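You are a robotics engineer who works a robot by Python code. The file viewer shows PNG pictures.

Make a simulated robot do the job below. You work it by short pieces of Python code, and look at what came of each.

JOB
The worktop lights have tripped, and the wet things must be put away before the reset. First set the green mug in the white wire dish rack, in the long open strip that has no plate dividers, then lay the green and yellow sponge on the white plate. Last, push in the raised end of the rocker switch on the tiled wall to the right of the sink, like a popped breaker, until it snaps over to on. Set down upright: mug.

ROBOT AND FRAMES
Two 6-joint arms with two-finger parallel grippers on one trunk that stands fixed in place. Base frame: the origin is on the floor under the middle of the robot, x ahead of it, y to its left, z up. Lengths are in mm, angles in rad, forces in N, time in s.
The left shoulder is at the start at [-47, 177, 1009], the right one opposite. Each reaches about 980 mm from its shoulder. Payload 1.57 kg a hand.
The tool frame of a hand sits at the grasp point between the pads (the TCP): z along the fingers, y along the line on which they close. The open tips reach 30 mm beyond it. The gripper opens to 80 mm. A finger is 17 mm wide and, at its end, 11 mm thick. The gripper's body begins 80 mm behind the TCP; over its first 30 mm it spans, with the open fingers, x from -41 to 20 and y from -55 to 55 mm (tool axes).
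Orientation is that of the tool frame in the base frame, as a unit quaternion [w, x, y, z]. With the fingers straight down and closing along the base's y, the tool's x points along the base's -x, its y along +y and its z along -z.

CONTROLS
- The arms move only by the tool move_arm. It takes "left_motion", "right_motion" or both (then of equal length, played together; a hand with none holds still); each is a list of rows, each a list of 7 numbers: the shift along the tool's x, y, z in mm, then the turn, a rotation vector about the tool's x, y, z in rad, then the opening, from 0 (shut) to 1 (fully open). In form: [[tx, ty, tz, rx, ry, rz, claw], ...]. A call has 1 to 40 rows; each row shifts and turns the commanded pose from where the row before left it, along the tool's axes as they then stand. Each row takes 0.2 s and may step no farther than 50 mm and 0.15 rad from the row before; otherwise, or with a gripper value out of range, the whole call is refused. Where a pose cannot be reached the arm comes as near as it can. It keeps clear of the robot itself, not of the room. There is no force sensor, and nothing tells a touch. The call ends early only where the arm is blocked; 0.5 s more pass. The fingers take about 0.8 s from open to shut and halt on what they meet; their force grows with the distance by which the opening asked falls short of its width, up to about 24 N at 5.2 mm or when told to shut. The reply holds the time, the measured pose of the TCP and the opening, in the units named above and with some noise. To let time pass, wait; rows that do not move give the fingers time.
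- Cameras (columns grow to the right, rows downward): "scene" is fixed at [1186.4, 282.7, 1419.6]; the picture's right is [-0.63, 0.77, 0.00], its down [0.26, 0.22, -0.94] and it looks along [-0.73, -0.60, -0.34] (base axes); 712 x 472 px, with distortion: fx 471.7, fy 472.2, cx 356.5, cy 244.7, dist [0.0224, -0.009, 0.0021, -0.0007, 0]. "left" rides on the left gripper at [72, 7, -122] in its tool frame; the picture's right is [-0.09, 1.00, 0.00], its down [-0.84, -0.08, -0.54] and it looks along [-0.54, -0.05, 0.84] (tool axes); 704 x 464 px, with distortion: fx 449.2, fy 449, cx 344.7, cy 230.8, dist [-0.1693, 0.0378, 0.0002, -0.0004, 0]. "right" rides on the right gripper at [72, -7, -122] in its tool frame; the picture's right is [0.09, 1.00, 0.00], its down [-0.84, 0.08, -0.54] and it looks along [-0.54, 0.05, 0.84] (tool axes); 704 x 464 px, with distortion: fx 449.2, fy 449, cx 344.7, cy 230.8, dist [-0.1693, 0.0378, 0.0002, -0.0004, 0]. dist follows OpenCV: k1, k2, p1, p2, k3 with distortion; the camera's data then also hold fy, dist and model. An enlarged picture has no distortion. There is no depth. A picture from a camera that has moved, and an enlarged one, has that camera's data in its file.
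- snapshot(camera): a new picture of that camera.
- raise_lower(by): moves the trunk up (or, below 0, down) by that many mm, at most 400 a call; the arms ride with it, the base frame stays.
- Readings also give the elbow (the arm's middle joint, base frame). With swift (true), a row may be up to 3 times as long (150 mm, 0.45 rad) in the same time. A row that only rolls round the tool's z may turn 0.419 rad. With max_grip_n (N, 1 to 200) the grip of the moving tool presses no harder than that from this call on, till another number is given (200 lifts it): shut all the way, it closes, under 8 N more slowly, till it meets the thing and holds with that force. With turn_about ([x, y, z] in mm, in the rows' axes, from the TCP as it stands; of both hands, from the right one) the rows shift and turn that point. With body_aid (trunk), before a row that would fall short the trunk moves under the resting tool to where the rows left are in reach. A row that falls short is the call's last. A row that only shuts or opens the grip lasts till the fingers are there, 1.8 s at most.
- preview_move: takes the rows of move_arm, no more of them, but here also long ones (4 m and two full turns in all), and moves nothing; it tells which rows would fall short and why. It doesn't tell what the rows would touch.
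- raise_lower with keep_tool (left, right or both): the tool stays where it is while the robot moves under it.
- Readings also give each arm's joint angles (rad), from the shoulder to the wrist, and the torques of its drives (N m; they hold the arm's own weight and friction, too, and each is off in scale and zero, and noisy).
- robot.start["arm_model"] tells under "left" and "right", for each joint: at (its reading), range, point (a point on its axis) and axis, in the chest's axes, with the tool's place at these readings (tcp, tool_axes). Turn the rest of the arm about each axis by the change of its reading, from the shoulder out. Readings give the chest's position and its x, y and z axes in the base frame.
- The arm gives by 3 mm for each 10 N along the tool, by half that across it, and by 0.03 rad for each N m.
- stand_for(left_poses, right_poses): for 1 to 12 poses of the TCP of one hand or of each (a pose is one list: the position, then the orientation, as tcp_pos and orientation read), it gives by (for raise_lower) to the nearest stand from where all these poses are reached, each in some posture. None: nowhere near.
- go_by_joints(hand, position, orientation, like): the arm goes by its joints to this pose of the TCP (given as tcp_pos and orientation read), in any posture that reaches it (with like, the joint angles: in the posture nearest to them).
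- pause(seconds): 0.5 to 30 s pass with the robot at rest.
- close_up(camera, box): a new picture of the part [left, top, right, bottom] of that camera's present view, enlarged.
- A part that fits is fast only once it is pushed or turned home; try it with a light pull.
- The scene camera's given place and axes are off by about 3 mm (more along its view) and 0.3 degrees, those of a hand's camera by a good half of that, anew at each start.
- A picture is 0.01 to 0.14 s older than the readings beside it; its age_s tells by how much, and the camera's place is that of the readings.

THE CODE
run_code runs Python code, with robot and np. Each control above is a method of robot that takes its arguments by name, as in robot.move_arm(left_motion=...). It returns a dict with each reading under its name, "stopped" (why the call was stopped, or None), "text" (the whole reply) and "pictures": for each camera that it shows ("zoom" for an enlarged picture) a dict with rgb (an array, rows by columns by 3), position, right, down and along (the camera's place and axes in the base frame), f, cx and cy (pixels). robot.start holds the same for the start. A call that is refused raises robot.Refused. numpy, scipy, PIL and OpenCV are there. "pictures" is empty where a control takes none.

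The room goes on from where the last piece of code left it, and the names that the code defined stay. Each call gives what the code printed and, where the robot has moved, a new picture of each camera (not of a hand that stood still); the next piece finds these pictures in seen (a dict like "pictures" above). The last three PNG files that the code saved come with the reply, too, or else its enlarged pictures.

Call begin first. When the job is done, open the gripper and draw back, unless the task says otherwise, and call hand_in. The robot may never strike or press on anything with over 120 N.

Request:
begin()

```text
The code runs in /workdir/runs/start0.
t: 0.0
left_tcp_pos: [284.7, -24.7, 1356.7]
left_orientation: [0.0, 0.0, 1.0, 0.0]
left_grip_width: 80.0
left_joint angles: [-0.661, 0.164, 0.0, 0.569, -0.079, 1.47, 0.665]
left_joint torques: [-0.64, -12.96, -0.18, -4.73, 0.02, 0.01, 0.04]
left_elbow: [36.5, 139.1, 1341.3]
right_tcp_pos: [244.2, -333.1, 1354.5]
right_orientation: [0.0, 0.0, 1.0, 0.0]
right_grip_width: 80.0
right_joint angles: [0.63, -0.054, 0.0, 0.628, 0.075, 1.468, -0.634]
right_joint torques: [0.9, -8.84, 0.21, -6.38, -0.1, -0.05, 0.01]
right_elbow: [-18.4, -166.0, 1349.4]
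trunk travel left (down, up): [-290.0, 38.0]
chest position: [-77.0, 0.0, 1012.0]
chest axes: [[0.9919, -0.0002, -0.1272], [0.0002, 1.0, 0.0], [0.1272, 0.0, 0.9919]]
at 0 s; pictures: scene, right, left
```

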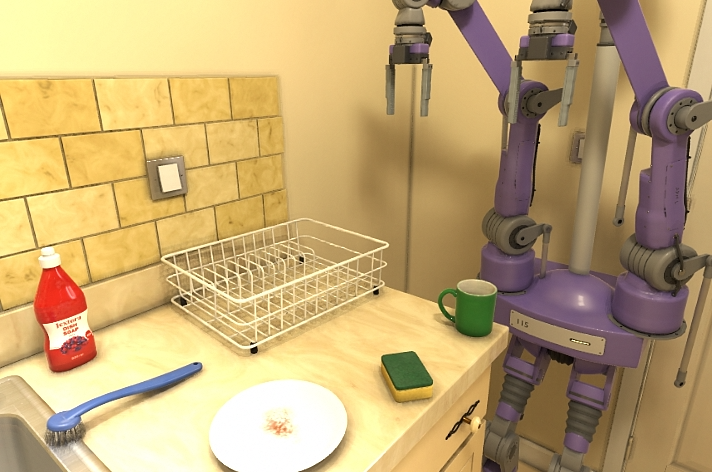

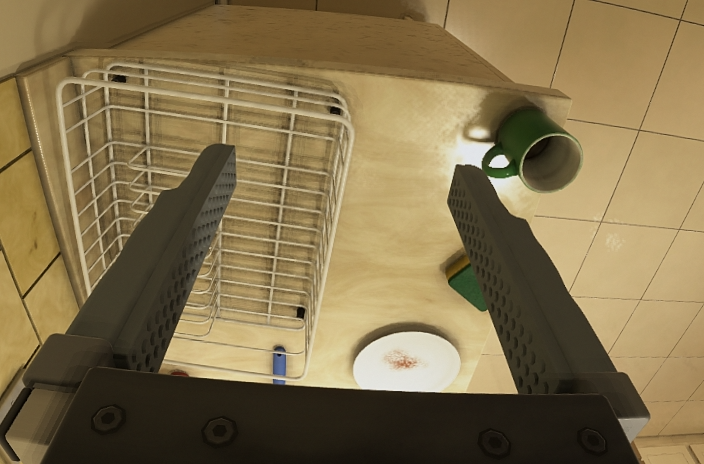

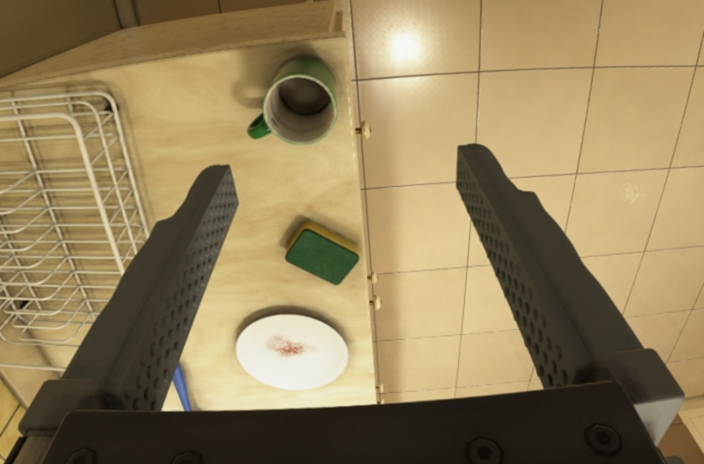

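```python
import json
print(robot.start.keys())
print(robot.start['arm_model'])
for k,p in robot.start['pictures'].items():
    print(k,{a:(b if a!='rgb' else b.shape) for a,b in p.items()})
from PIL import Image
for i,box in enumerate([[150,200,400,365],[350,260,530,410],[120,130,230,220]]):
    r=robot.close_up(camera='scene',box=box)
    print(r['text'])
```

```text
dict_keys(['stopped', 'text', 't', 'left_tcp_pos', 'left_orientation', 'left_grip_width', 'left_joint angles', 'left_joint torques', 'left_elbow', 'right_tcp_pos', 'right_orientation', 'right_grip_width', 'right_joint angles', 'right_joint torques', 'right_elbow', 'trunk travel left (down, up)', 'chest position', 'chest axes', 'pictures', 'arm_model'])
{'left': {'at': [-0.66183, 0.16354, 0.0, 0.56845, -0.07854, 1.47027, 0.66567], 'range': [[-2.25147, 2.25147], [-0.90757, 1.46608], [0.0, 0.0], [0.48869, 2.9147], [-2.86234, 2.86234], [-2.00713, 2.00713], [-3.00197, 3.00197]], 'point': [[30.0, 176.6, -161.9], [30.0, 176.6, 0.0], [43.2, 166.3, 101.6], [74.1, 142.2, 338.6], [208.6, 37.4, 605.6], [287.5, -24.1, 605.6], [295.8, -24.1, 541.1]], 'axis': [[0.0, 0.0, 1.0], [0.0, 0.0, 0.0], [0.0, 0.0, 0.0], [0.0, 0.0, 0.0], [-0.7888, 0.6146, 0.0], [0.6127, 0.7864, 0.0784], [-0.1271, 0.0001, 0.9919]], 'slides': [False, False, False, False, False, False, False], 'tcp': [315.5, -24.1, 387.4], 'tool_axes': [[-0.9919, 0.0002, -0.1271], [0.0002, 1.0, -0.0001], [0.1271, -0.0001, -0.9919]]}, 'right': {'at': [0.62954, -0.05358, 0.0, 0.62867, 0.07575, 1.46747, -0.63355], 'range': [[-2.25147, 2.25147], [-0.90757, 1.46608], [0.0, 0.0], [0.48869, 2.9147], [-2.86234, 2.86234], [-2.00713, 2.00713], [-3.00197, 3.00197]], 'point': [[30.0, -176.6, -161.9], [30.0, -176.6, 0.0], [25.5, -173.3, 102.8], [15.1, -165.7, 342.7], [165.7, -275.4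, 599.0], [246.5, -334.3, 599.0], [254.8, -334.3, 534.5]], 'axis': [[0.0, 0.0, -1.0], [0.0, 0.0, 0.0], [0.0, 0.0, 0.0], [0.0, 0.0, 0.0], [0.8083, -0.5888, 0.0], [0.5871, 0.806, 0.0756], [0.1277, 0.0001, -0.9918]], 'slides': [False, False, False, False, False, False, False], 'tcp': [274.6, -334.3, 380.8], 'tool_axes': [[-0.9918, 0.0, -0.1277], [0.0, 1.0, 0.0001], [0.1277, 0.0001, -0.9918]]}}
scene {'position': array([1186.4,  282.7, 1419.6]), 'right': array([-0.6336,  0.7737,  0.    ]), 'down': array([ 0.2637,  0.216 , -0.9401]), 'along': array([-0.7274, -0.5956, -0.3409]), 'f': 471.7, 'cx': 356.5, 'cy': 244.7, 'fy': 472.2, 'dist': array([ 0.0224, -0.009 ,  0.0021, -0.0007,  0.    ]), 'model': 'radial', 'age_s': 0.097, 'rgb': (472, 712, 3)}
right {'position': array([ 170.7, -341.1, 1477.7]), 'right': array([-9.260e-02,  9.957e-01,  9.000e-04]), 'down': array([0.8361, 0.0773, 0.543 ]), 'along': array([ 0.5406,  0.051 , -0.8398]), 'f': 449.2, 'cx': 344.7, 'cy': 230.8, 'fy': 449.0, 'dist': array([-0.1693,  0.0378,  0.0002, -0.0004,  0.    ]), 'model': 'radial', 'age_s': 0.023, 'rgb': (464, 704, 3)}
left {'position': array([ 212.8,  -16.3, 1478.9]), 'right': array([ 0.0937,  0.9956, -0.0016]), 'down': array([ 0.8375, -0.0779,  0.5408]), 'along': array([ 0.5382, -0.052 , -0.8412]), 'f': 449.2, 'cx': 344.7, 'cy': 230.8, 'fy': 449.0, 'dist': array([-0.1693,  0.0378,  0.0002, -0.0004,  0.    ]), 'model': 'radial', 'age_s': 0.015, 'rgb': (464, 704, 3)}
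2.86 times; it has an f, cx and cy of its own
3.18 times; it has an f, cx and cy of its own
5.29 times; it has an f, cx and cy of its own
at 0 s; pictures: 002_zoom.png, 003_zoom.png, 004_zoom.png
```

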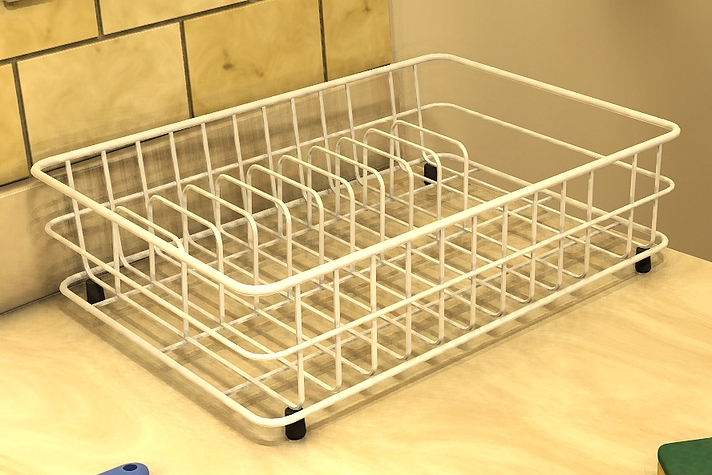

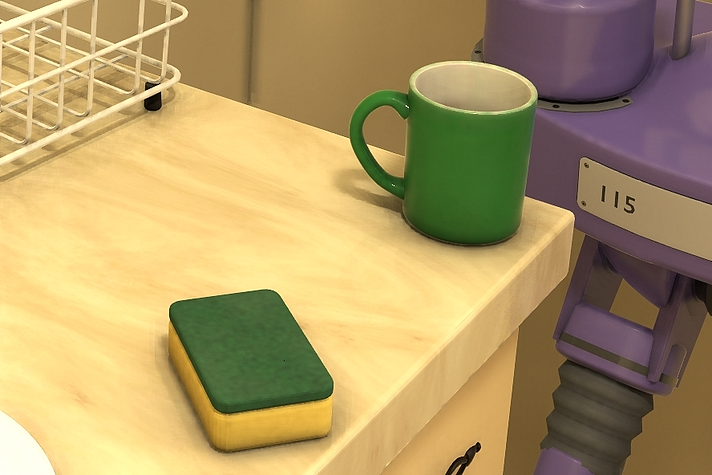

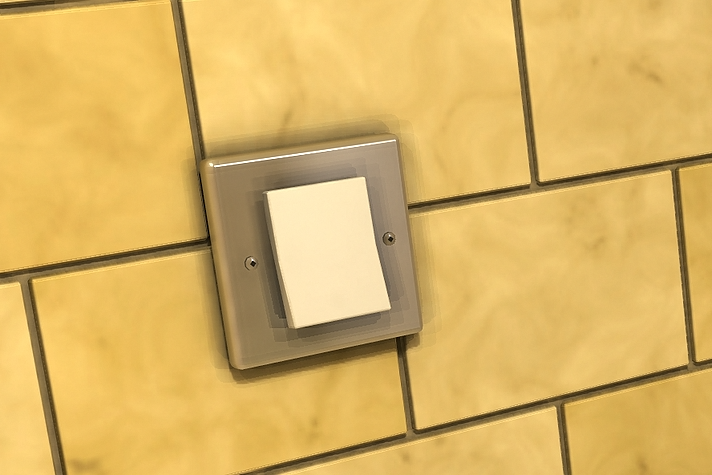

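```python
import cv2, time
from scipy.spatial.transform import Rotation as Rot
from scipy.optimize import least_squares
np.set_printoptions(precision=3,suppress=True)
def K_of(p): return np.array([[p['f'],0,p['cx']],[0,p.get('fy',p['f']),p['cy']],[0,0,1.]])
def D_of(p): 
    d=p.get('dist',None)
    return np.zeros(5) if d is None else np.array(d,float)
def Rm(p):
    M=np.array([p['right'],p['down'],p['along']],float)
    u,s,v=np.linalg.svd(M); return u@v
def ray(p,uv):
    x=cv2.undistortPointsIter(np.array([[uv]],float),K_of(p),D_of(p),None,None,(cv2.TERM_CRITERIA_COUNT|cv2.TERM_CRITERIA_EPS,50,1e-9))[0,0]
    d=Rm(p).T@np.array([x[0],x[1],1]); return np.array(p['position'],float),d/np.linalg.norm(d)
def proj(p,X):
    X=np.atleast_2d(np.array(X,float))
    c=(X-np.array(p['position']))@Rm(p).T
    uv,_=cv2.projectPoints(c,np.zeros(3),np.zeros(3),K_of(p),D_of(p))
    return uv[:,0,:]
def onz(p,uv,z,ax=2):
    o,d=ray(p,uv); return o+d*(z-o[ax])/d[ax]
def tri(*obs):
    A=np.zeros((3,3));b=np.zeros(3);R=[]
    for p,uv in obs:
        o,d=ray(p,uv);M=np.eye(3)-np.outer(d,d);A+=M;b+=M@o;R.append((o,M))
    X=np.linalg.solve(A,b)
    return X,[round(float(np.linalg.norm(M@(X-o))),1) for o,M in R]
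S0=robot.start['pictures']
sc,L0,R0=S0['scene'],S0['left'],S0['right']
print('mug rim',tri((sc,(477,287.5)),(L0,(300,108)),(R0,(551,163))))
print('plate',tri((sc,(279,425)),(L0,(290,348)),(R0,(405,362))))
print('sponge',tri((sc,(406,369)),(L0,(322,257))))
print('rack foot',tri((sc,(376,291)),(R0,(335,110))))
print('rack foot',tri((sc,(254,350)),(R0,(300,313))))
print('counter corner',tri((sc,(509,328)),(R0,(571,98))))
def zoom(cam,box):
    r=robot.close_up(camera=cam,box=box); return r['pictures']['zoom']
zl=zoom('left',[220,30,400,160]); zr=zoom('right',[460,90,620,210]); zl2=zoom('left',[230,200,400,400])
```

```text
mug rim (array([ 354.332,  -79.974, 1009.856]), [1.5, 2.1, 0.8])
plate (array([ 810.892, -171.603,  921.148]), [3.0, 1.0, 3.8])
sponge (array([598.793, -87.828, 943.018]), [0.8, 0.8])
rack foot (array([ 349.229, -338.46 ,  921.848]), [2.4, 2.4])
rack foot (array([ 702.581, -367.509,  919.374]), [0.5, 0.5])
counter corner (array([298.13 , -26.812, 911.838]), [0.2, 0.2])
at 0 s; pictures: 005_zoom.png, 006_zoom.png, 007_zoom.png
```

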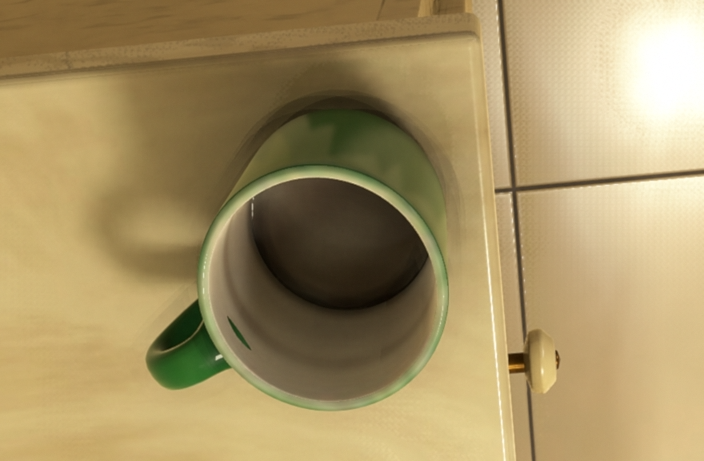

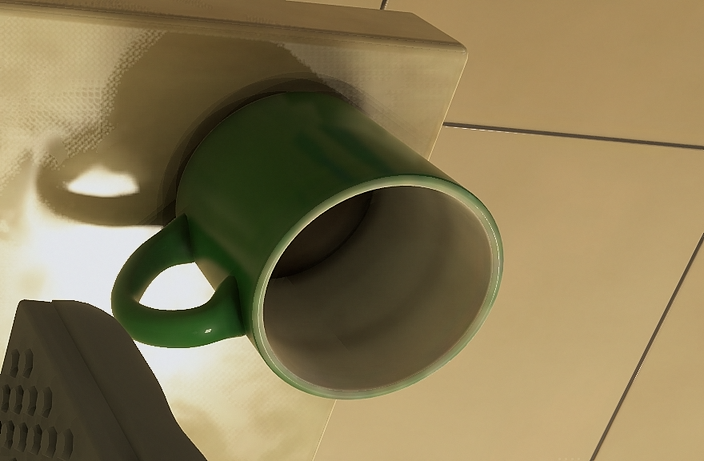

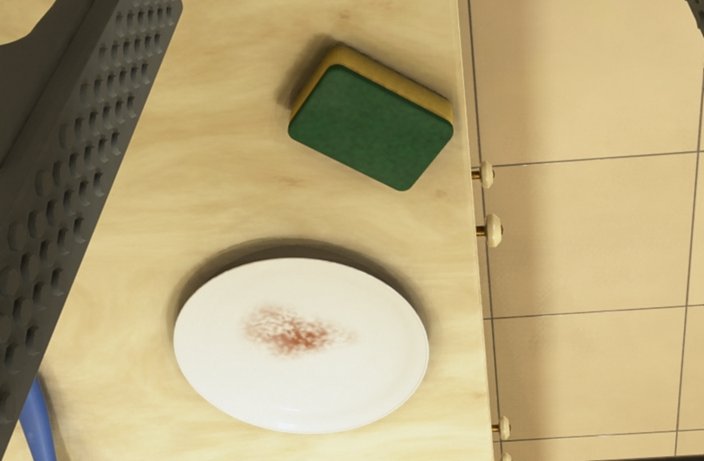

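```python
zs=zoom('scene',[350,260,530,410]); zk=zoom('scene',[150,200,400,365])
def fitcircle(obs,x0):
    def res(x):
        out=[]
        for p,pts in obs:
            for uv in pts:
                P=onz(p,uv,x[2]); o,d=ray(p,uv)
                rad=(P[:2]-x[:2]); n=rad/np.linalg.norm(rad)
                # scale for foreshortening
                t=np.array([-n[1],n[0],0]); m=np.cross(t,d); m/=np.linalg.norm(m)
                out.append((np.linalg.norm(rad)-x[3])*abs(m[:2]@n))
        return out
    s=least_squares(res,x0); return s.x,s.fun
print(fitcircle([(zl,[(198,282),(320,165),(449,295),(335,410),(235,195),(410,200),(420,375),(230,368)]),(zr,[(252,310),(400,175),(503,255),(345,399),(300,225),(470,192),(440,365),(275,370)]),(zs,[(409,82),(470,62),(538,95),(480,115)])],[354,-80,1010,40]))
print('handle',tri((zl,(150,362)),(zr,(113,297)),(zs,(351,130))))
for z in (905,912,920):
  print(z,[onz(zs,uv,z) for uv in [(470,246),(403,212),(522,225)]])
print('corner',tri((zl,(478,33)),(zr,(466,48)),(zs,(574,213))))
print('sponge',tri((zl2,(332,63)),(zs,(168,305))),tri((zl2,(456,128)),(zs,(276,289))),tri((zl2,(405,194)),(zs,(335,393))),tri((zl2,(286,132)),(zs,(218,414))))
print(fitcircle([(zl2,[(174,340),(295,258),(429,355),(305,433),(215,280),(390,285),(390,412),(215,408)]),(sc,[(209,435),(285,379),(348,415),(230,400),(330,392),(330,453),(220,460)])],[810,-170,930,100]))
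zr2=zoom('right',[40,40,380,264]);zl3=zoom('left',[0,70,220,380])
```

```text
(array([ 356.016,  -79.231, 1010.632,   39.774]), array([-0.334,  0.387,  1.048, -0.54 ,  0.215,  1.684,  1.234,  0.167,
       -0.068, -0.262, -0.551, -0.53 , -1.452, -0.318, -1.065, -0.897,
        2.247,  0.685, -1.627, -0.322]))
handle (array([ 385.096, -149.386,  969.864]), [1.7, 2.5, 1.2])
905 [array([367.612, -67.905, 905.   ]), array([ 355.792, -122.987,  905.   ]), array([320.811, -53.01 , 905.   ])]
912 [array([378.75 , -63.135, 912.   ]), array([ 367.091, -117.469,  912.   ]), array([332.585, -48.444, 912.   ])]
920 [array([391.479, -57.685, 920.   ]), array([ 380.004, -111.162,  920.   ]), array([346.042, -43.225, 920.   ])]
corner (array([299.026, -25.538, 913.619]), [2.2, 0.9, 1.4])
sponge (array([ 572.676, -132.501,  923.078]), [25.9, 25.9]) (array([590.791, -51.396, 978.404]), [23.9, 23.9]) (array([627.413, -44.75 , 963.576]), [24.4, 24.4]) (array([ 610.256, -126.486,  904.882]), [26.2, 26.2])
(array([ 816.079, -167.633,  934.662,  100.116]), array([ 0.649, -0.076, -0.446, -0.313, -1.333,  0.684, -0.804,  1.536,
       -0.016,  1.225,  1.735, -1.246, -1.743, -0.232,  0.212]))
at 0 s; pictures: 009_zoom.png, 010_zoom.png, 011_zoom.png
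```

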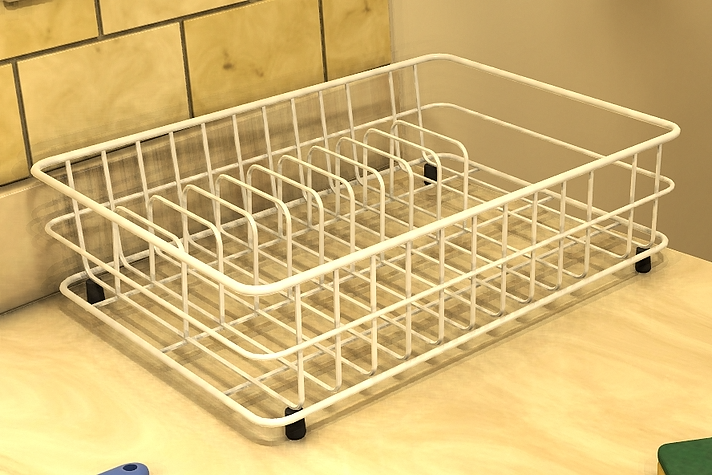

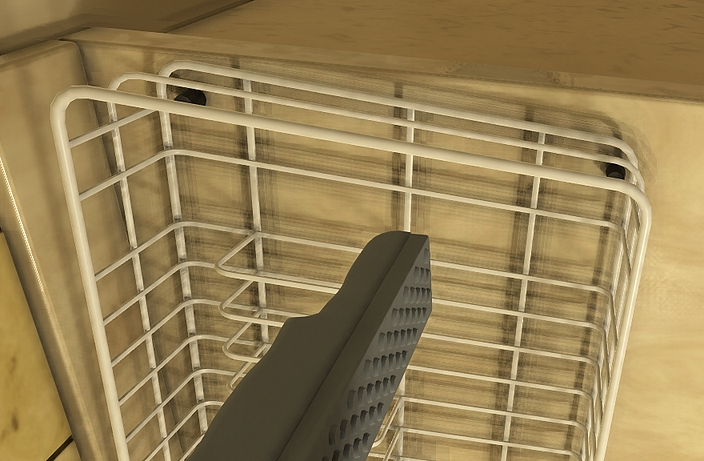

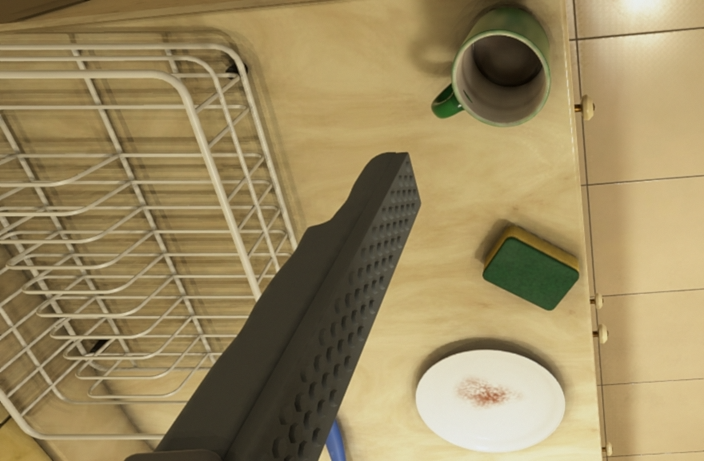

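```python
print('rack rim near wall',tri((zk,(440,56)),(zr2,(67,95))),'near front',tri((zk,(678,129)),(zr2,(642,193)),(zl3,(178,80))))
print('far front',tri((zk,(250,291)),(R0,(304,376))))
for uv in [(250,291),(35,168),(440,56),(678,129)]: print(onz(zk,uv,1025))
for uv in [(332,63),(456,128),(405,194),(286,132)]: print(onz(zl2,uv,943))
for uv in [(168,305),(276,289),(335,393),(218,414)]: print(onz(zs,uv,943))
state=dict(robot.start)
def upd(r):
    for k,v in r.items():
        if k not in('pictures','text'): state[k]=v
    return r
def q2R(q): return Rot.from_quat([q[1],q[2],q[3],q[0]])
def R2q(R): 
    q=R.as_quat(); return [float(q[3]),float(q[0]),float(q[1]),float(q[2])]
def pose(h): return np.array(state[h+'_tcp_pos'],float),q2R(state[h+'_orientation'])
def Rdown(yaw=0,tilt=0):
    # yaw (deg) about base z; tilt>0 pitches the fingers forward (along the yawed +x)
    return Rot.from_euler('z',yaw,degrees=True)*Rot.from_euler('y',180-tilt,degrees=True)
grip={'left':1.0,'right':1.0}
def rows_to(P0,R0_,P1,R1,g,step=40,astep=0.12):
    dP=np.array(P1,float)-P0; rv=(R0_.inv()*R1).as_rotvec()
    n=int(max(1,np.ceil(np.linalg.norm(dP)/step),np.ceil(np.linalg.norm(rv)/astep)))
    rows=[];R=R0_
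    for i in range(n):
        t=R.inv().apply(dP/n); rows.append([*map(float,t),*map(float,rv/n),float(g)]); R=R*Rot.from_rotvec(rv/n)
    return rows
def path(h,wps,g=None,step=40,astep=0.12):
    P,R=pose(h); rows=[]; g=grip[h] if g is None else g
    for P1,R1 in wps:
        R1=R if R1 is None else R1
        rows+=rows_to(P,R,P1,R1,g,step,astep); P,R=np.array(P1,float),R1
    return rows
def show(h):
    P,R=pose(h); print(h,'t',state['t'],P,'z',R.apply([0,0,1]),'y',R.apply([0,1,0]),'w',state[h+'_grip_width'],'q',state[h+'_joint angles'],'tq',state[h+'_joint torques'],'elb',state[h+'_elbow'],'chest',state['chest position'])
def go(h,wps,g=None,step=40,astep=0.12,**kw):
    rows=path(h,wps,g,step,astep)
    if g is not None: grip[h]=g
    for i in range(0,len(rows),40):
        r=upd(robot.move_arm(**{h+'_motion':rows[i:i+40]},**kw))
        if r['stopped']: print('STOPPED',r['stopped']); break
    show(h); return r
def prev(h,wps):
    rows=path(h,wps,None,50,0.15)
    if len(rows)>40: rows=path(h,wps,None,150,0.45)
    print(robot.preview_move(**{h+'_motion':rows})['text'])
def setgrip(h,g,n=1,**kw):
    grip[h]=g
    r=upd(robot.move_arm(**{h+'_motion':[[0,0,0,0,0,0,g]]*n},**kw)); show(h); return r
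prev('right',[([480,-420,1250],Rdown(0,-15))])
prev('right',[([356,-120,1150],Rdown(0)),([356,-120,990],None)])
prev('left',[([356,-40,1150],Rdown(0)),([356,-40,990],None),([356,-40,1200],None),([500,-400,1200],None),([500,-400,1020],None)])
```

```text
rack rim near wall (array([ 300.324, -625.26 , 1037.097]), [3.4, 3.4]) near front (array([ 323.985, -322.835, 1037.655]), [3.3, 1.9, 1.8])
far front (array([ 731.305, -355.707, 1034.495]), [6.2, 6.2])
[ 718.566 -382.028 1025.   ]
[ 692.043 -690.743 1025.   ]
[ 269.323 -661.036 1025.   ]
[ 293.352 -347.996 1025.   ]
[ 545.694 -105.127  943.   ]
[603.697 -30.715 943.   ]
[656.653 -70.041 943.   ]
[ 596.54  -143.158  943.   ]
[ 594.797 -145.447  943.   ]
[ 542.279 -107.152  943.   ]
[605.13  -30.976 943.   ]
[657.386 -67.739 943.   ]
right hand would fall short: row 4, 5, 6 (row 4: the arm can't take that pose from this posture; short by 10.0 mm and 0.017 rad; no clear posture reaches the last pose from here; it does with the tool turned by [0.0, -0.524, 0.0] rad about the base axes; with body_aid the robot looks for a place from which the rows are in reach)
every row is in reach
left hand would fall short: row 18, 19, 20, 21, 22 (row 18: the arm is stretched; short by 16.0 mm and 0.0 rad; no clear posture reaches the last pose from here; with body_aid the robot looks for a place from which the rows are in reach)
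at 0 s; pictures: scene
```

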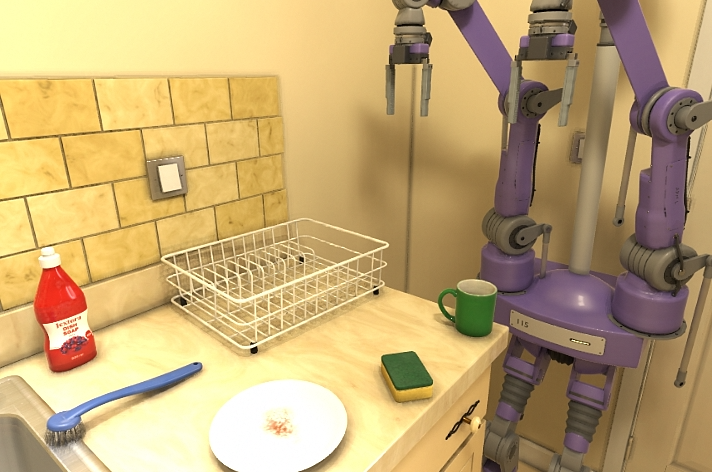

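```python
w=[([420,-440,1260],Rdown(0,0))]
prev('right',w)
r=go('right',w)
R1=r['pictures'].get('right')
```

```text
every row is in reach
right t 2.4 [ 419.2 -442.1 1259.1] z [ 0.  0. -1.] y [0. 1. 0.] w 80.0 q [0.583, 0.463, 0.0, 0.808, 0.072, 1.464, -0.586] tq [1.42, -18.99, 0.21, -7.71, -0.07, -0.08, 0.02] elb [116.2, -262.3, 1298.2] chest [-77.2, 0.1, 1012.0]
at 2 s; pictures: scene, right
```

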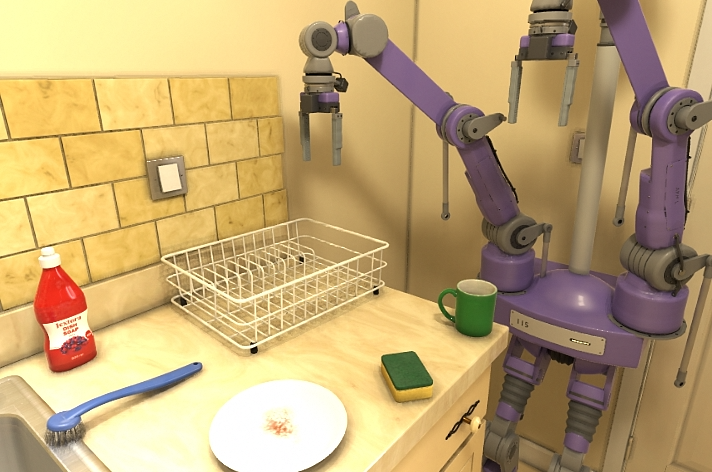

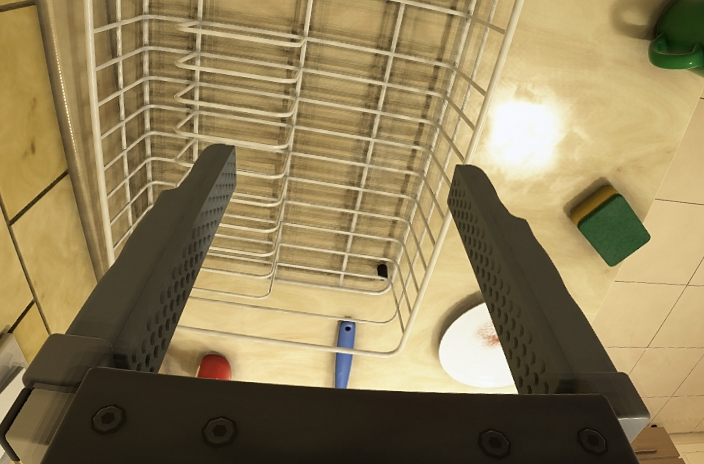

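```python
R1=seen['right']
za=zoom('right',[240,0,540,198]); zb=zoom('right',[220,180,480,370]); zc=zoom('scene',[230,250,390,356])
```

```text
at 2 s; pictures: 019_zoom.png, 020_zoom.png, 021_zoom.png
```

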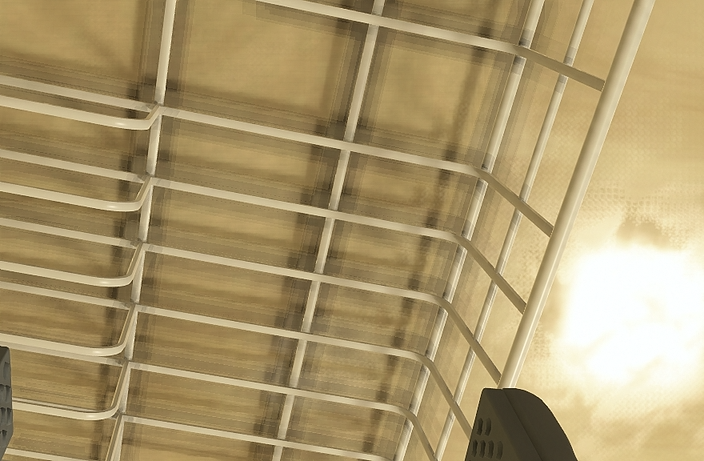

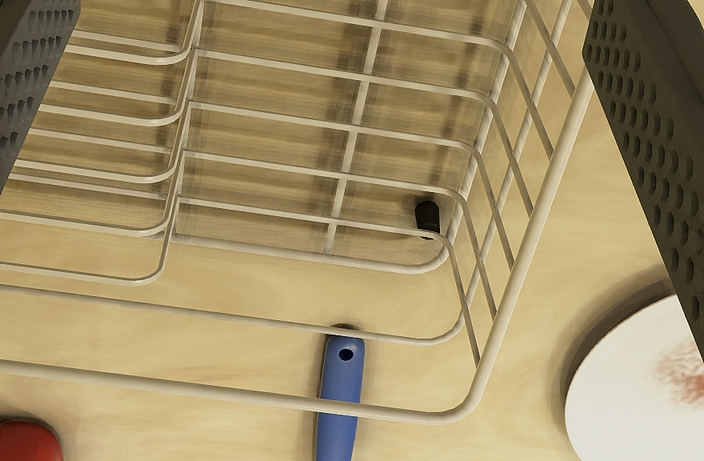

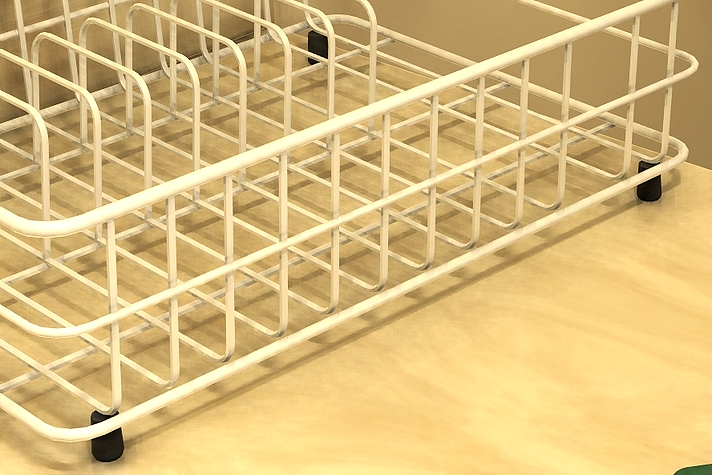

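```python
print('rim11',tri((za,(605,85)),(zc,(637,12))))
print('rim10',tri((za,(554,234)),(zc,(569,38))))
print('rim1',tri((zb,(481,370)),(zc,(110,208))))
print('rim3',tri((zb,(516,273)),(zc,(228,163))))
print('floor 11',tri((za,(372,21)),(zr2,(533,211))))
print('floor 10',tri((za,(347,146)),(zr2,(524,280))))
print('floor 9',tri((za,(331,215)),(zr2,(518,317))))
print('div 10',tri((za,(161,108)),(zk,(466,196))))
print('div 1',tri((zb,(178,198)),(zk,(187,338))))
for z in (933,938):
  print(z)
  for uv in [(372,21),(347,146),(331,215),(317,277),(303,336),(292,391),(281,443),(161,108),(150,180),(124,418),(478,170),(405,412)]: print(onz(za,uv,z))
  for uv in [(334,221),(178,198),(440,235)]: print(onz(zb,uv,z))
```

```text
rim11 (array([ 381.559, -325.947, 1035.931]), [0.8, 0.8])
rim10 (array([ 431.473, -329.833, 1035.825]), [1.2, 1.2])
rim1 (array([ 699.637, -352.35 , 1035.804]), [3.0, 3.0])
rim3 (array([ 639.618, -347.303, 1036.329]), [2.9, 2.9])
floor 11 (array([ 377.571, -391.595,  932.135]), [1.3, 1.3])
floor 10 (array([ 425.823, -395.679,  941.258]), [1.2, 1.2])
floor 9 (array([ 455.228, -398.938,  942.813]), [0.8, 0.8])
div 10 (array([ 415.714, -479.612,  966.782]), [3.8, 3.8])
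div 1 (array([ 689.708, -503.461,  935.488]), [1.9, 1.9])
933
[ 376.782 -392.764  933.   ]
[ 426.563 -395.698  933.   ]
[ 457.125 -398.508  933.   ]
[ 486.658 -401.045  933.   ]
[ 516.839 -403.971  933.   ]
[ 546.869 -405.842  933.   ]
[ 577.243 -408.049  933.   ]
[ 418.639 -479.038  933.   ]
[ 449.37  -482.636  933.   ]
[ 570.361 -491.466  933.   ]
[ 431.163 -335.22   933.   ]
[ 553.153 -345.83   933.   ]
[ 697.357 -418.714  933.   ]
[ 689.787 -502.362  933.   ]
[ 701.509 -360.627  933.   ]
938
[ 376.435 -393.385  938.   ]
[ 425.661 -396.286  938.   ]
[ 455.883 -399.065  938.   ]
[ 485.087 -401.574  938.   ]
[ 514.932 -404.467  938.   ]
[ 544.627 -406.317  938.   ]
[ 574.662 -408.5    938.   ]
[ 417.826 -478.698  938.   ]
[ 448.215 -482.256  938.   ]
[ 567.857 -490.988  938.   ]
[ 430.21  -336.483  938.   ]
[ 550.841 -346.974  938.   ]
[ 693.437 -419.046  938.   ]
[ 685.951 -501.762  938.   ]
[ 697.543 -361.607  938.   ]
at 2 s; pictures: none, as the robot has not moved
```

```python
w=[([300,230,1356],Rdown(0,0))]
prev('left',w)
r=go('left',w)
G=np.array([341.6,-44.6,0])
prev('right',[([341.6,-44.6,1200],Rdown(22.5)),([341.6,-44.6,995],None),([341.6,-44.6,1180],None),([480,-410,1180],Rdown(85.5)),([480,-410,1015],None)])
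r=go('right',[([341.6,-44.6,1200],Rdown(22.5))],g=1.0)
```

```text
every row is in reach
left t 4.3 [ 299.5  230.5 1356.1] z [ 0.    -0.002 -1.   ] y [ 0.     1.    -0.002] w 80.0 q [0.197, 0.003, 0.0, 0.59, 0.026, 1.445, -0.199] tq [0.09, -10.76, -0.19, -5.04, -0.09, -0.07, 0.07] elb [-0.3, 176.8, 1350.4] chest [-77.1, -0.3, 1012.0]
every row is in reach
right t 7.0 [ 341.5  -44.5 1203.4] z [ 0.002 -0.002 -1.   ] y [-0.384  0.923 -0.002] w 80.0 q [-0.382, -0.105, 0.0, 1.183, -0.049, 1.452, -0.01] tq [0.73, -10.47, 0.25, -9.15, -0.04, -0.1, -0.03] elb [-36.8, -186.9, 1352.7] chest [-76.9, 0.1, 1012.0]
at 7 s; pictures: scene, right, left
```

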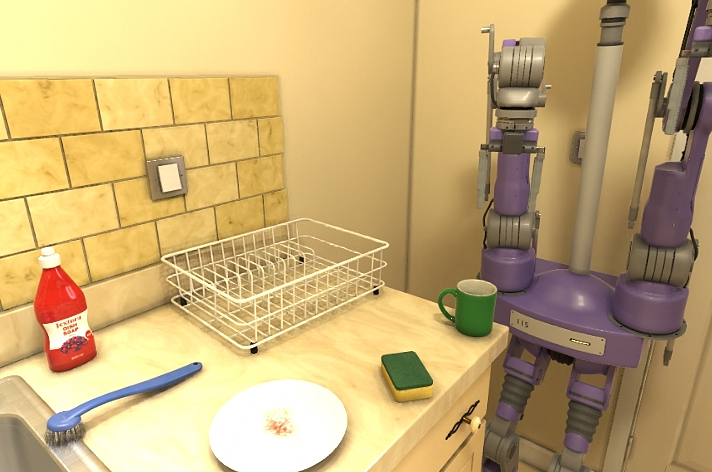

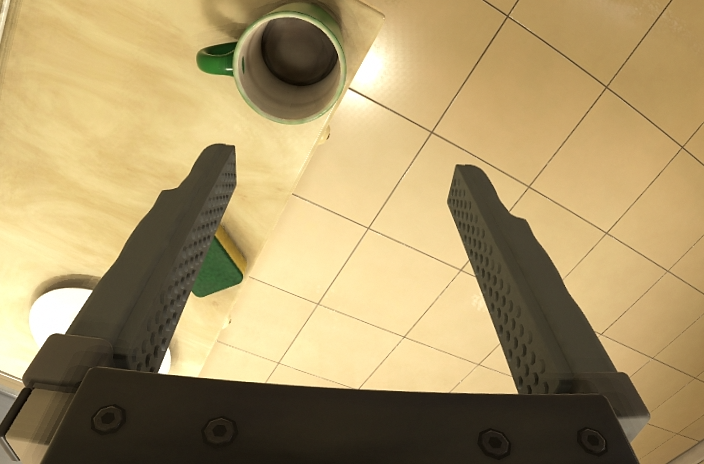

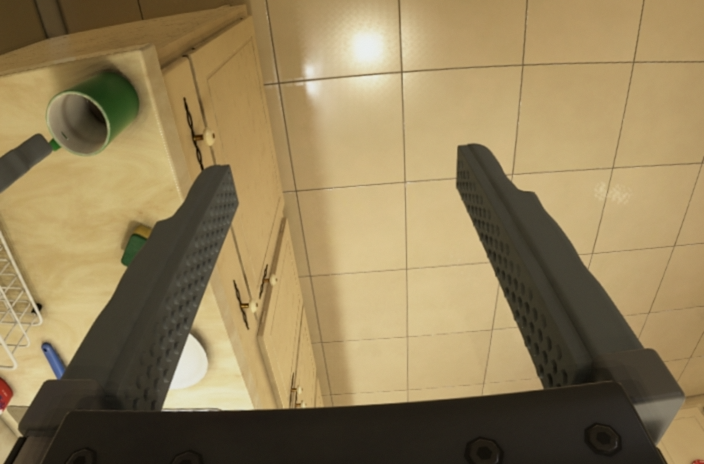

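```python
R2=seen['right']; z2=zoom('right',[180,0,380,132])
r=go('right',[([341.6,-44.6,1075],Rdown(22.5))],g=0.45)
R3=r['pictures']['right'] if 'right' in r['pictures'] else robot.snapshot(camera='right')['pictures']['right']
z3=zoom('right',[120,20,440,231])
```

```text
right t 8.4 [ 342.   -41.7 1073.7] z [ 0.002  0.    -1.   ] y [-0.384  0.923 -0.   ] w 35.4 q [-0.365, -0.124, 0.0, 1.593, -0.045, 1.452, -0.026] tq [0.22, -11.24, 0.17, -9.45, -0.07, -0.01, 0.03] elb [-44.8, -191.0, 1348.9] chest [-77.0, 0.0, 1012.0]
at 8 s; pictures: scene, right, 027_zoom.png, 030_zoom.png
```

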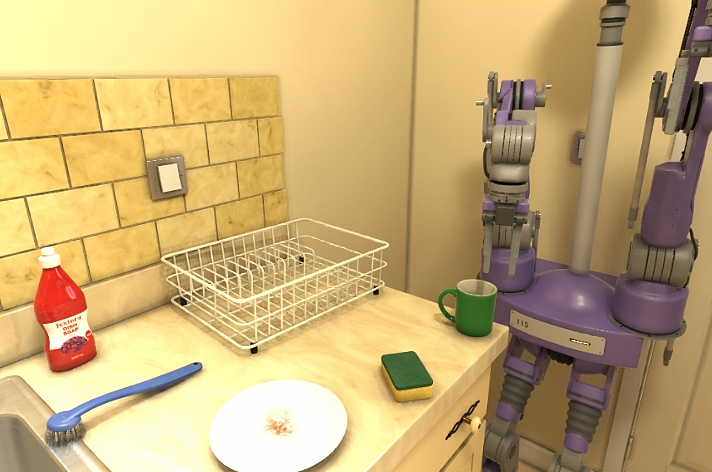

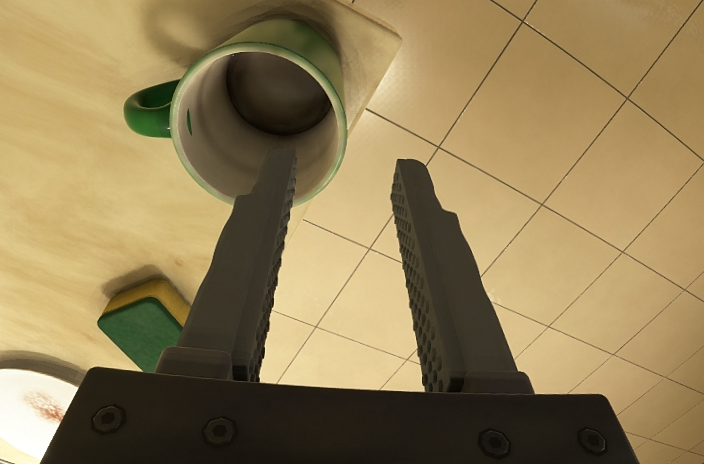

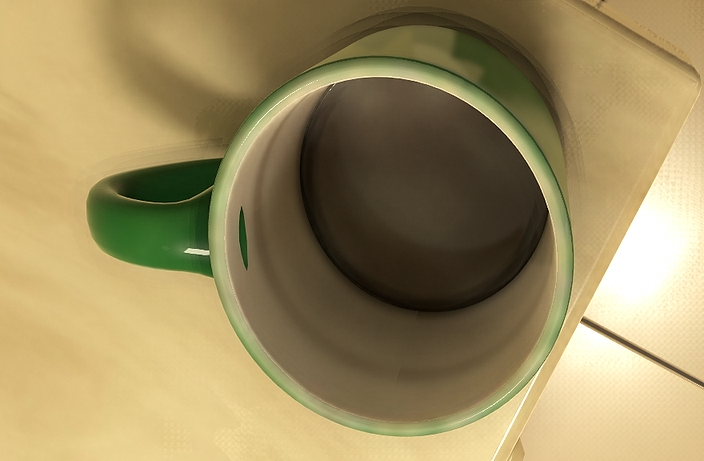

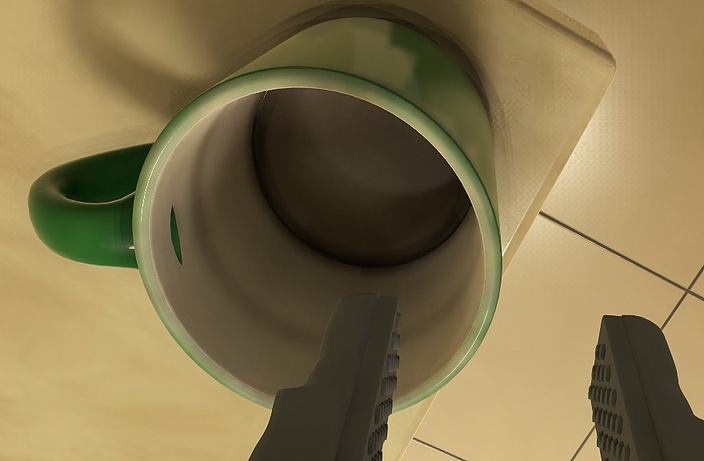

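```python
o2=(z2,[(208,225),(385,56),(574,265),(400,436),(260,104),(510,110),(520,385),(258,363)])
o3=(z3,[(132,230),(300,67),(502,262),(190,105),(440,128),(450,378),(195,362),(405,409)])
print(fitcircle([o2,o3,(zr,[(252,310),(400,175),(503,255),(345,399)]),(zs,[(409,82),(470,62),(538,95),(480,115)])],[354,-80,1010,40]))
for o in (o2,o3):
    P=np.array([onz(o[0],uv,1008) for uv in o[1]])[:,:2]
    s=least_squares(lambda x:np.linalg.norm(P-x[:2],axis=1)-x[2],[356,-79,40]);print(s.x,s.fun)
print(onz(z3,(29,205),972),onz(z2,(87,207),972))
r=upd(robot.pause(seconds=0.5));show('right')
```

```text
(array([ 357.103,  -78.916, 1010.848,   39.523]), array([-0.639, -0.67 ,  1.086,  1.094, -0.963,  0.131,  0.678, -0.389,
       -0.059, -0.039,  0.049, -0.33 , -0.371, -0.417, -0.443,  0.12 ,
        0.288,  1.095, -0.239, -1.39 ,  2.305,  1.024, -1.232, -0.492]))
[358.079 -77.914  39.954] [ 0.155 -0.095  0.206  0.407 -0.012  0.038 -0.425 -0.274]
[358.273 -78.88   39.92 ] [ 0.213  0.153  0.182 -0.098 -0.239 -0.282 -0.251  0.322]
[ 393.361 -149.541  972.   ] [ 390.685 -147.633  972.   ]
right t 8.9 [ 342.   -41.7 1074. ] z [ 0.002  0.    -1.   ] y [-0.384  0.923 -0.   ] w 35.4 q [-0.365, -0.124, 0.0, 1.593, -0.045, 1.452, -0.026] tq [0.28, -10.93, 0.26, -9.24, -0.05, -0.03, 0.02] elb [-44.8, -191.0, 1348.9] chest [-77.0, 0.0, 1012.0]
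at 9 s; pictures: scene
```

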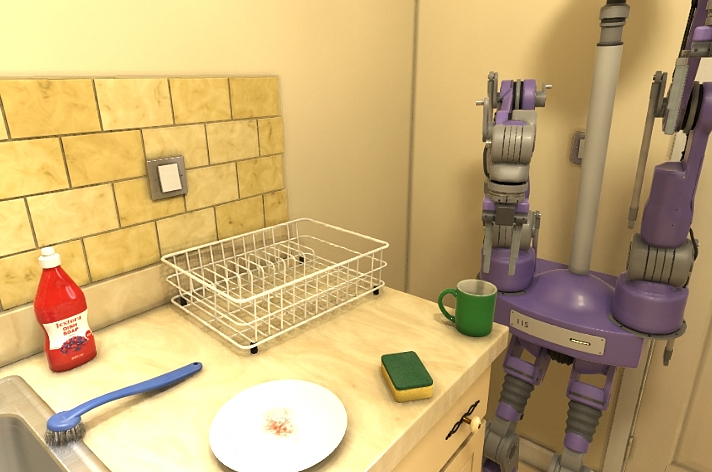

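```python
r=go('right',[([340.9,-45.1,1055],Rdown(26))],step=20)
r=go('right',[([340.9,-45.1,997],Rdown(26))],step=15)
zz=zoom('scene',[420,200,560,345])
```

```text
right t 9.7 [ 339.3  -46.5 1055.4] z [-0.     0.002 -1.   ] y [-0.431  0.902  0.002] w 35.4 q [-0.354, -0.124, 0.0, 1.655, -0.044, 1.452, -0.089] tq [-0.12, -10.71, 0.19, -9.48, -0.09, 0.03, 0.06] elb [-43.1, -191.0, 1353.1] chest [-77.0, 0.0, 1012.0]
right t 11.4 [340.8 -44.2 997. ] z [-0.002  0.001 -1.   ] y [-0.44   0.898  0.002] w 35.4 q [-0.351, -0.068, 0.0, 1.848, -0.044, 1.45, -0.101] tq [-0.2, -11.67, 0.1, -8.48, -0.16, 0.0, 0.06] elb [-24.6, -186.5, 1349.6] chest [-77.0, 0.0, 1012.0]
at 11 s; pictures: scene, right, 036_zoom.png
```

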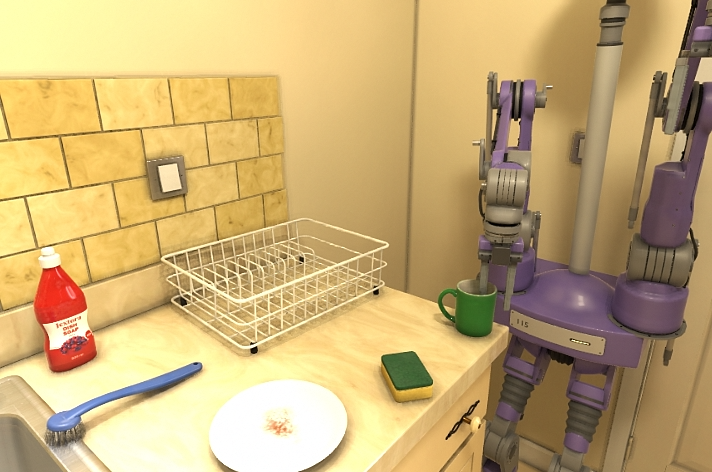

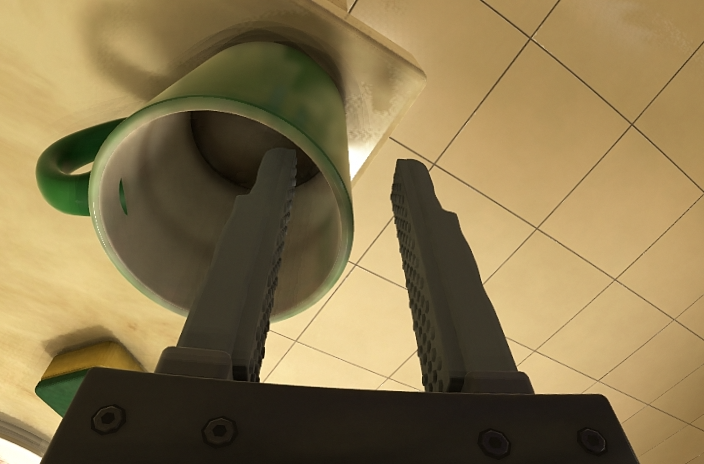

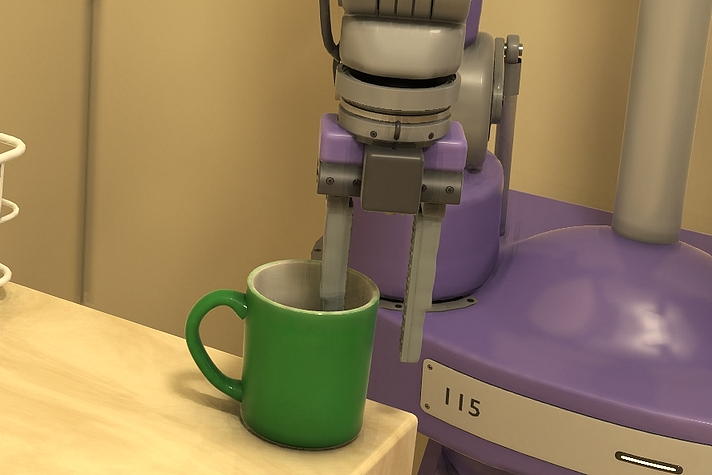

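```python
r=upd(robot.move_arm(right_motion=[[0,0,0,0,0,0,g] for g in (0.35,0.27,0.2,0.14,0.08,0.0,0.0,0.0)])); grip['right']=0.0; show('right')
Pg,Rg=pose('right')
Rg_pic=robot.snapshot(camera='right')['pictures']['right']
r=go('right',[(Pg+[0,0,25],Rg)],step=8)
zz=zoom('scene',[420,200,560,345])
```

```text
right t 14.4 [340.2 -45.1 997.7] z [ 0.003 -0.005 -1.   ] y [-0.442  0.897 -0.006] w 5.7 q [-0.356, -0.068, 0.0, 1.847, -0.052, 1.452, -0.098] tq [0.09, -11.3, 0.25, -8.3, 0.47, 0.1, 0.09] elb [-24.6, -186.5, 1349.6] chest [-76.9, -0.1, 1012.0]
right t 15.6 [ 340.5  -44.8 1020.9] z [-0.003  0.003 -1.   ] y [-0.442  0.897  0.004] w 5.7 q [-0.353, -0.093, 0.0, 1.766, -0.04, 1.452, -0.103] tq [0.6, -11.41, 0.21, -9.63, -0.1, -0.07, 0.0] elb [-32.9, -185.0, 1350.3] chest [-76.9, 0.0, 1012.0]
at 16 s; pictures: scene, right, 041_zoom.png
```

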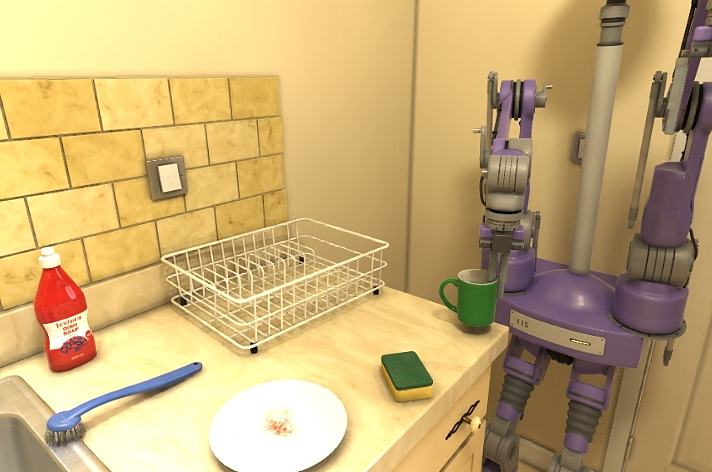

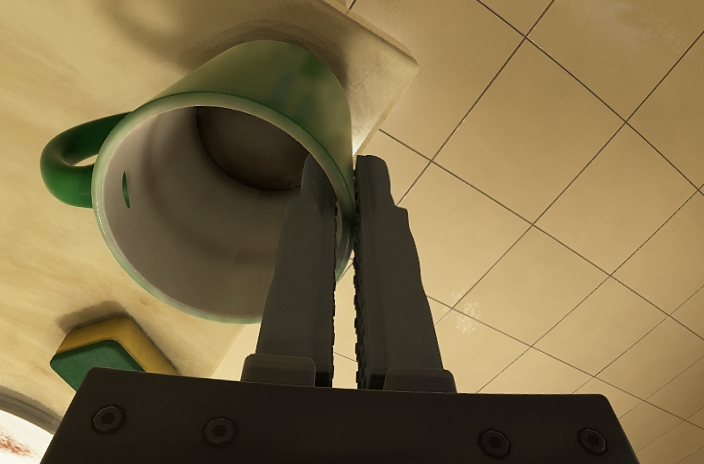

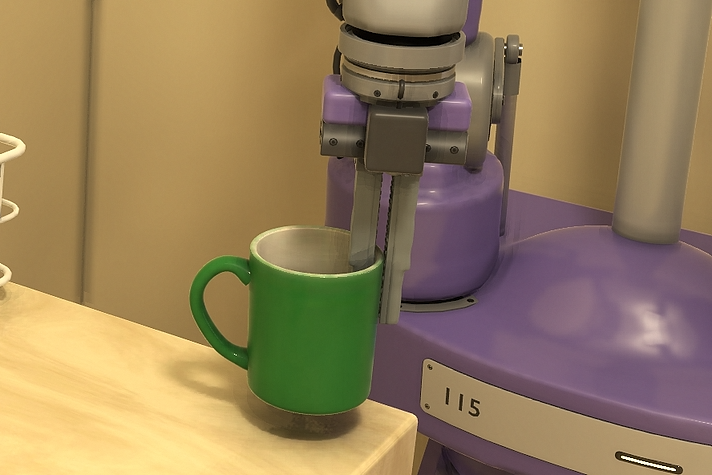

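```python
w=[([340.5,-45,1170],Rdown(26)),([477.6,-411,1170],Rdown(85))]
prev('right',w)
r=go('right',w[:1],step=25)
r=go('right',w[1:],step=22,astep=0.08)
zz=zoom('scene',[220,130,420,330])
```

```text
every row is in reach
right t 17.3 [ 341.7  -45.5 1168.6] z [ 0.    -0.002 -1.   ] y [-0.442  0.897 -0.002] w 5.7 q [-0.372, -0.127, 0.0, 1.292, -0.049, 1.45, -0.082] tq [0.29, -9.9, 0.18, -10.31, -0.12, -0.1, -0.02] elb [-43.3, -192.3, 1349.8] chest [-76.9, 0.0, 1012.0]
right t 21.4 [ 476.7 -411.7 1172.6] z [-0.003 -0.008 -1.   ] y [-0.995  0.096  0.002] w 5.7 q [0.461, 0.414, 0.0, 1.136, 0.049, 1.456, -1.937] tq [1.02, -21.13, 0.16, -9.74, -0.14, -0.25, 0.04] elb [115.5, -239.3, 1302.8] chest [-76.8, -0.2, 1012.0]
at 21 s; pictures: scene, right, 046_zoom.png
```

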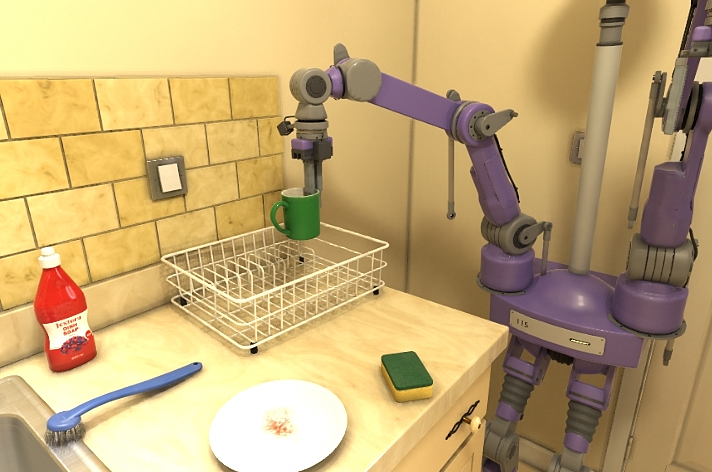

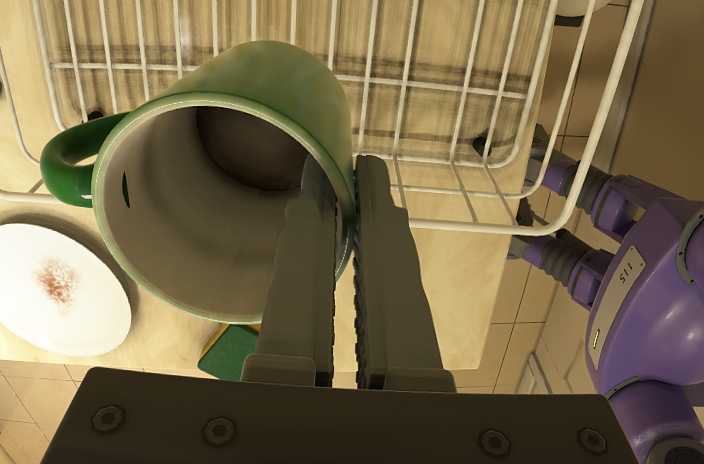

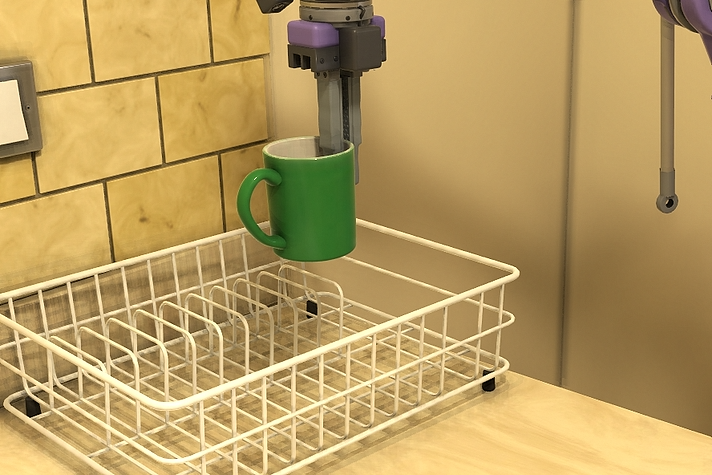

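```python
R4=seen['right']
z4=zoom('right',[300,0,600,198])
img=R4['rgb'].copy()
for x in (425.8,456,485.6,515.5,545.5,575.5,605.5):
    y=-396-(x-425.8)*0.085
    a=proj(R4,[[x+0.083*k,y+k,935] for k in np.linspace(-85,55,15)])
    for u in a: cv2.circle(img,tuple(int(round(t)) for t in u),1,(255,0,0),-1)
Image.fromarray(img).resize((1408,928)).save('ov.png')
```

```text
at 21 s; pictures: ov.png
```

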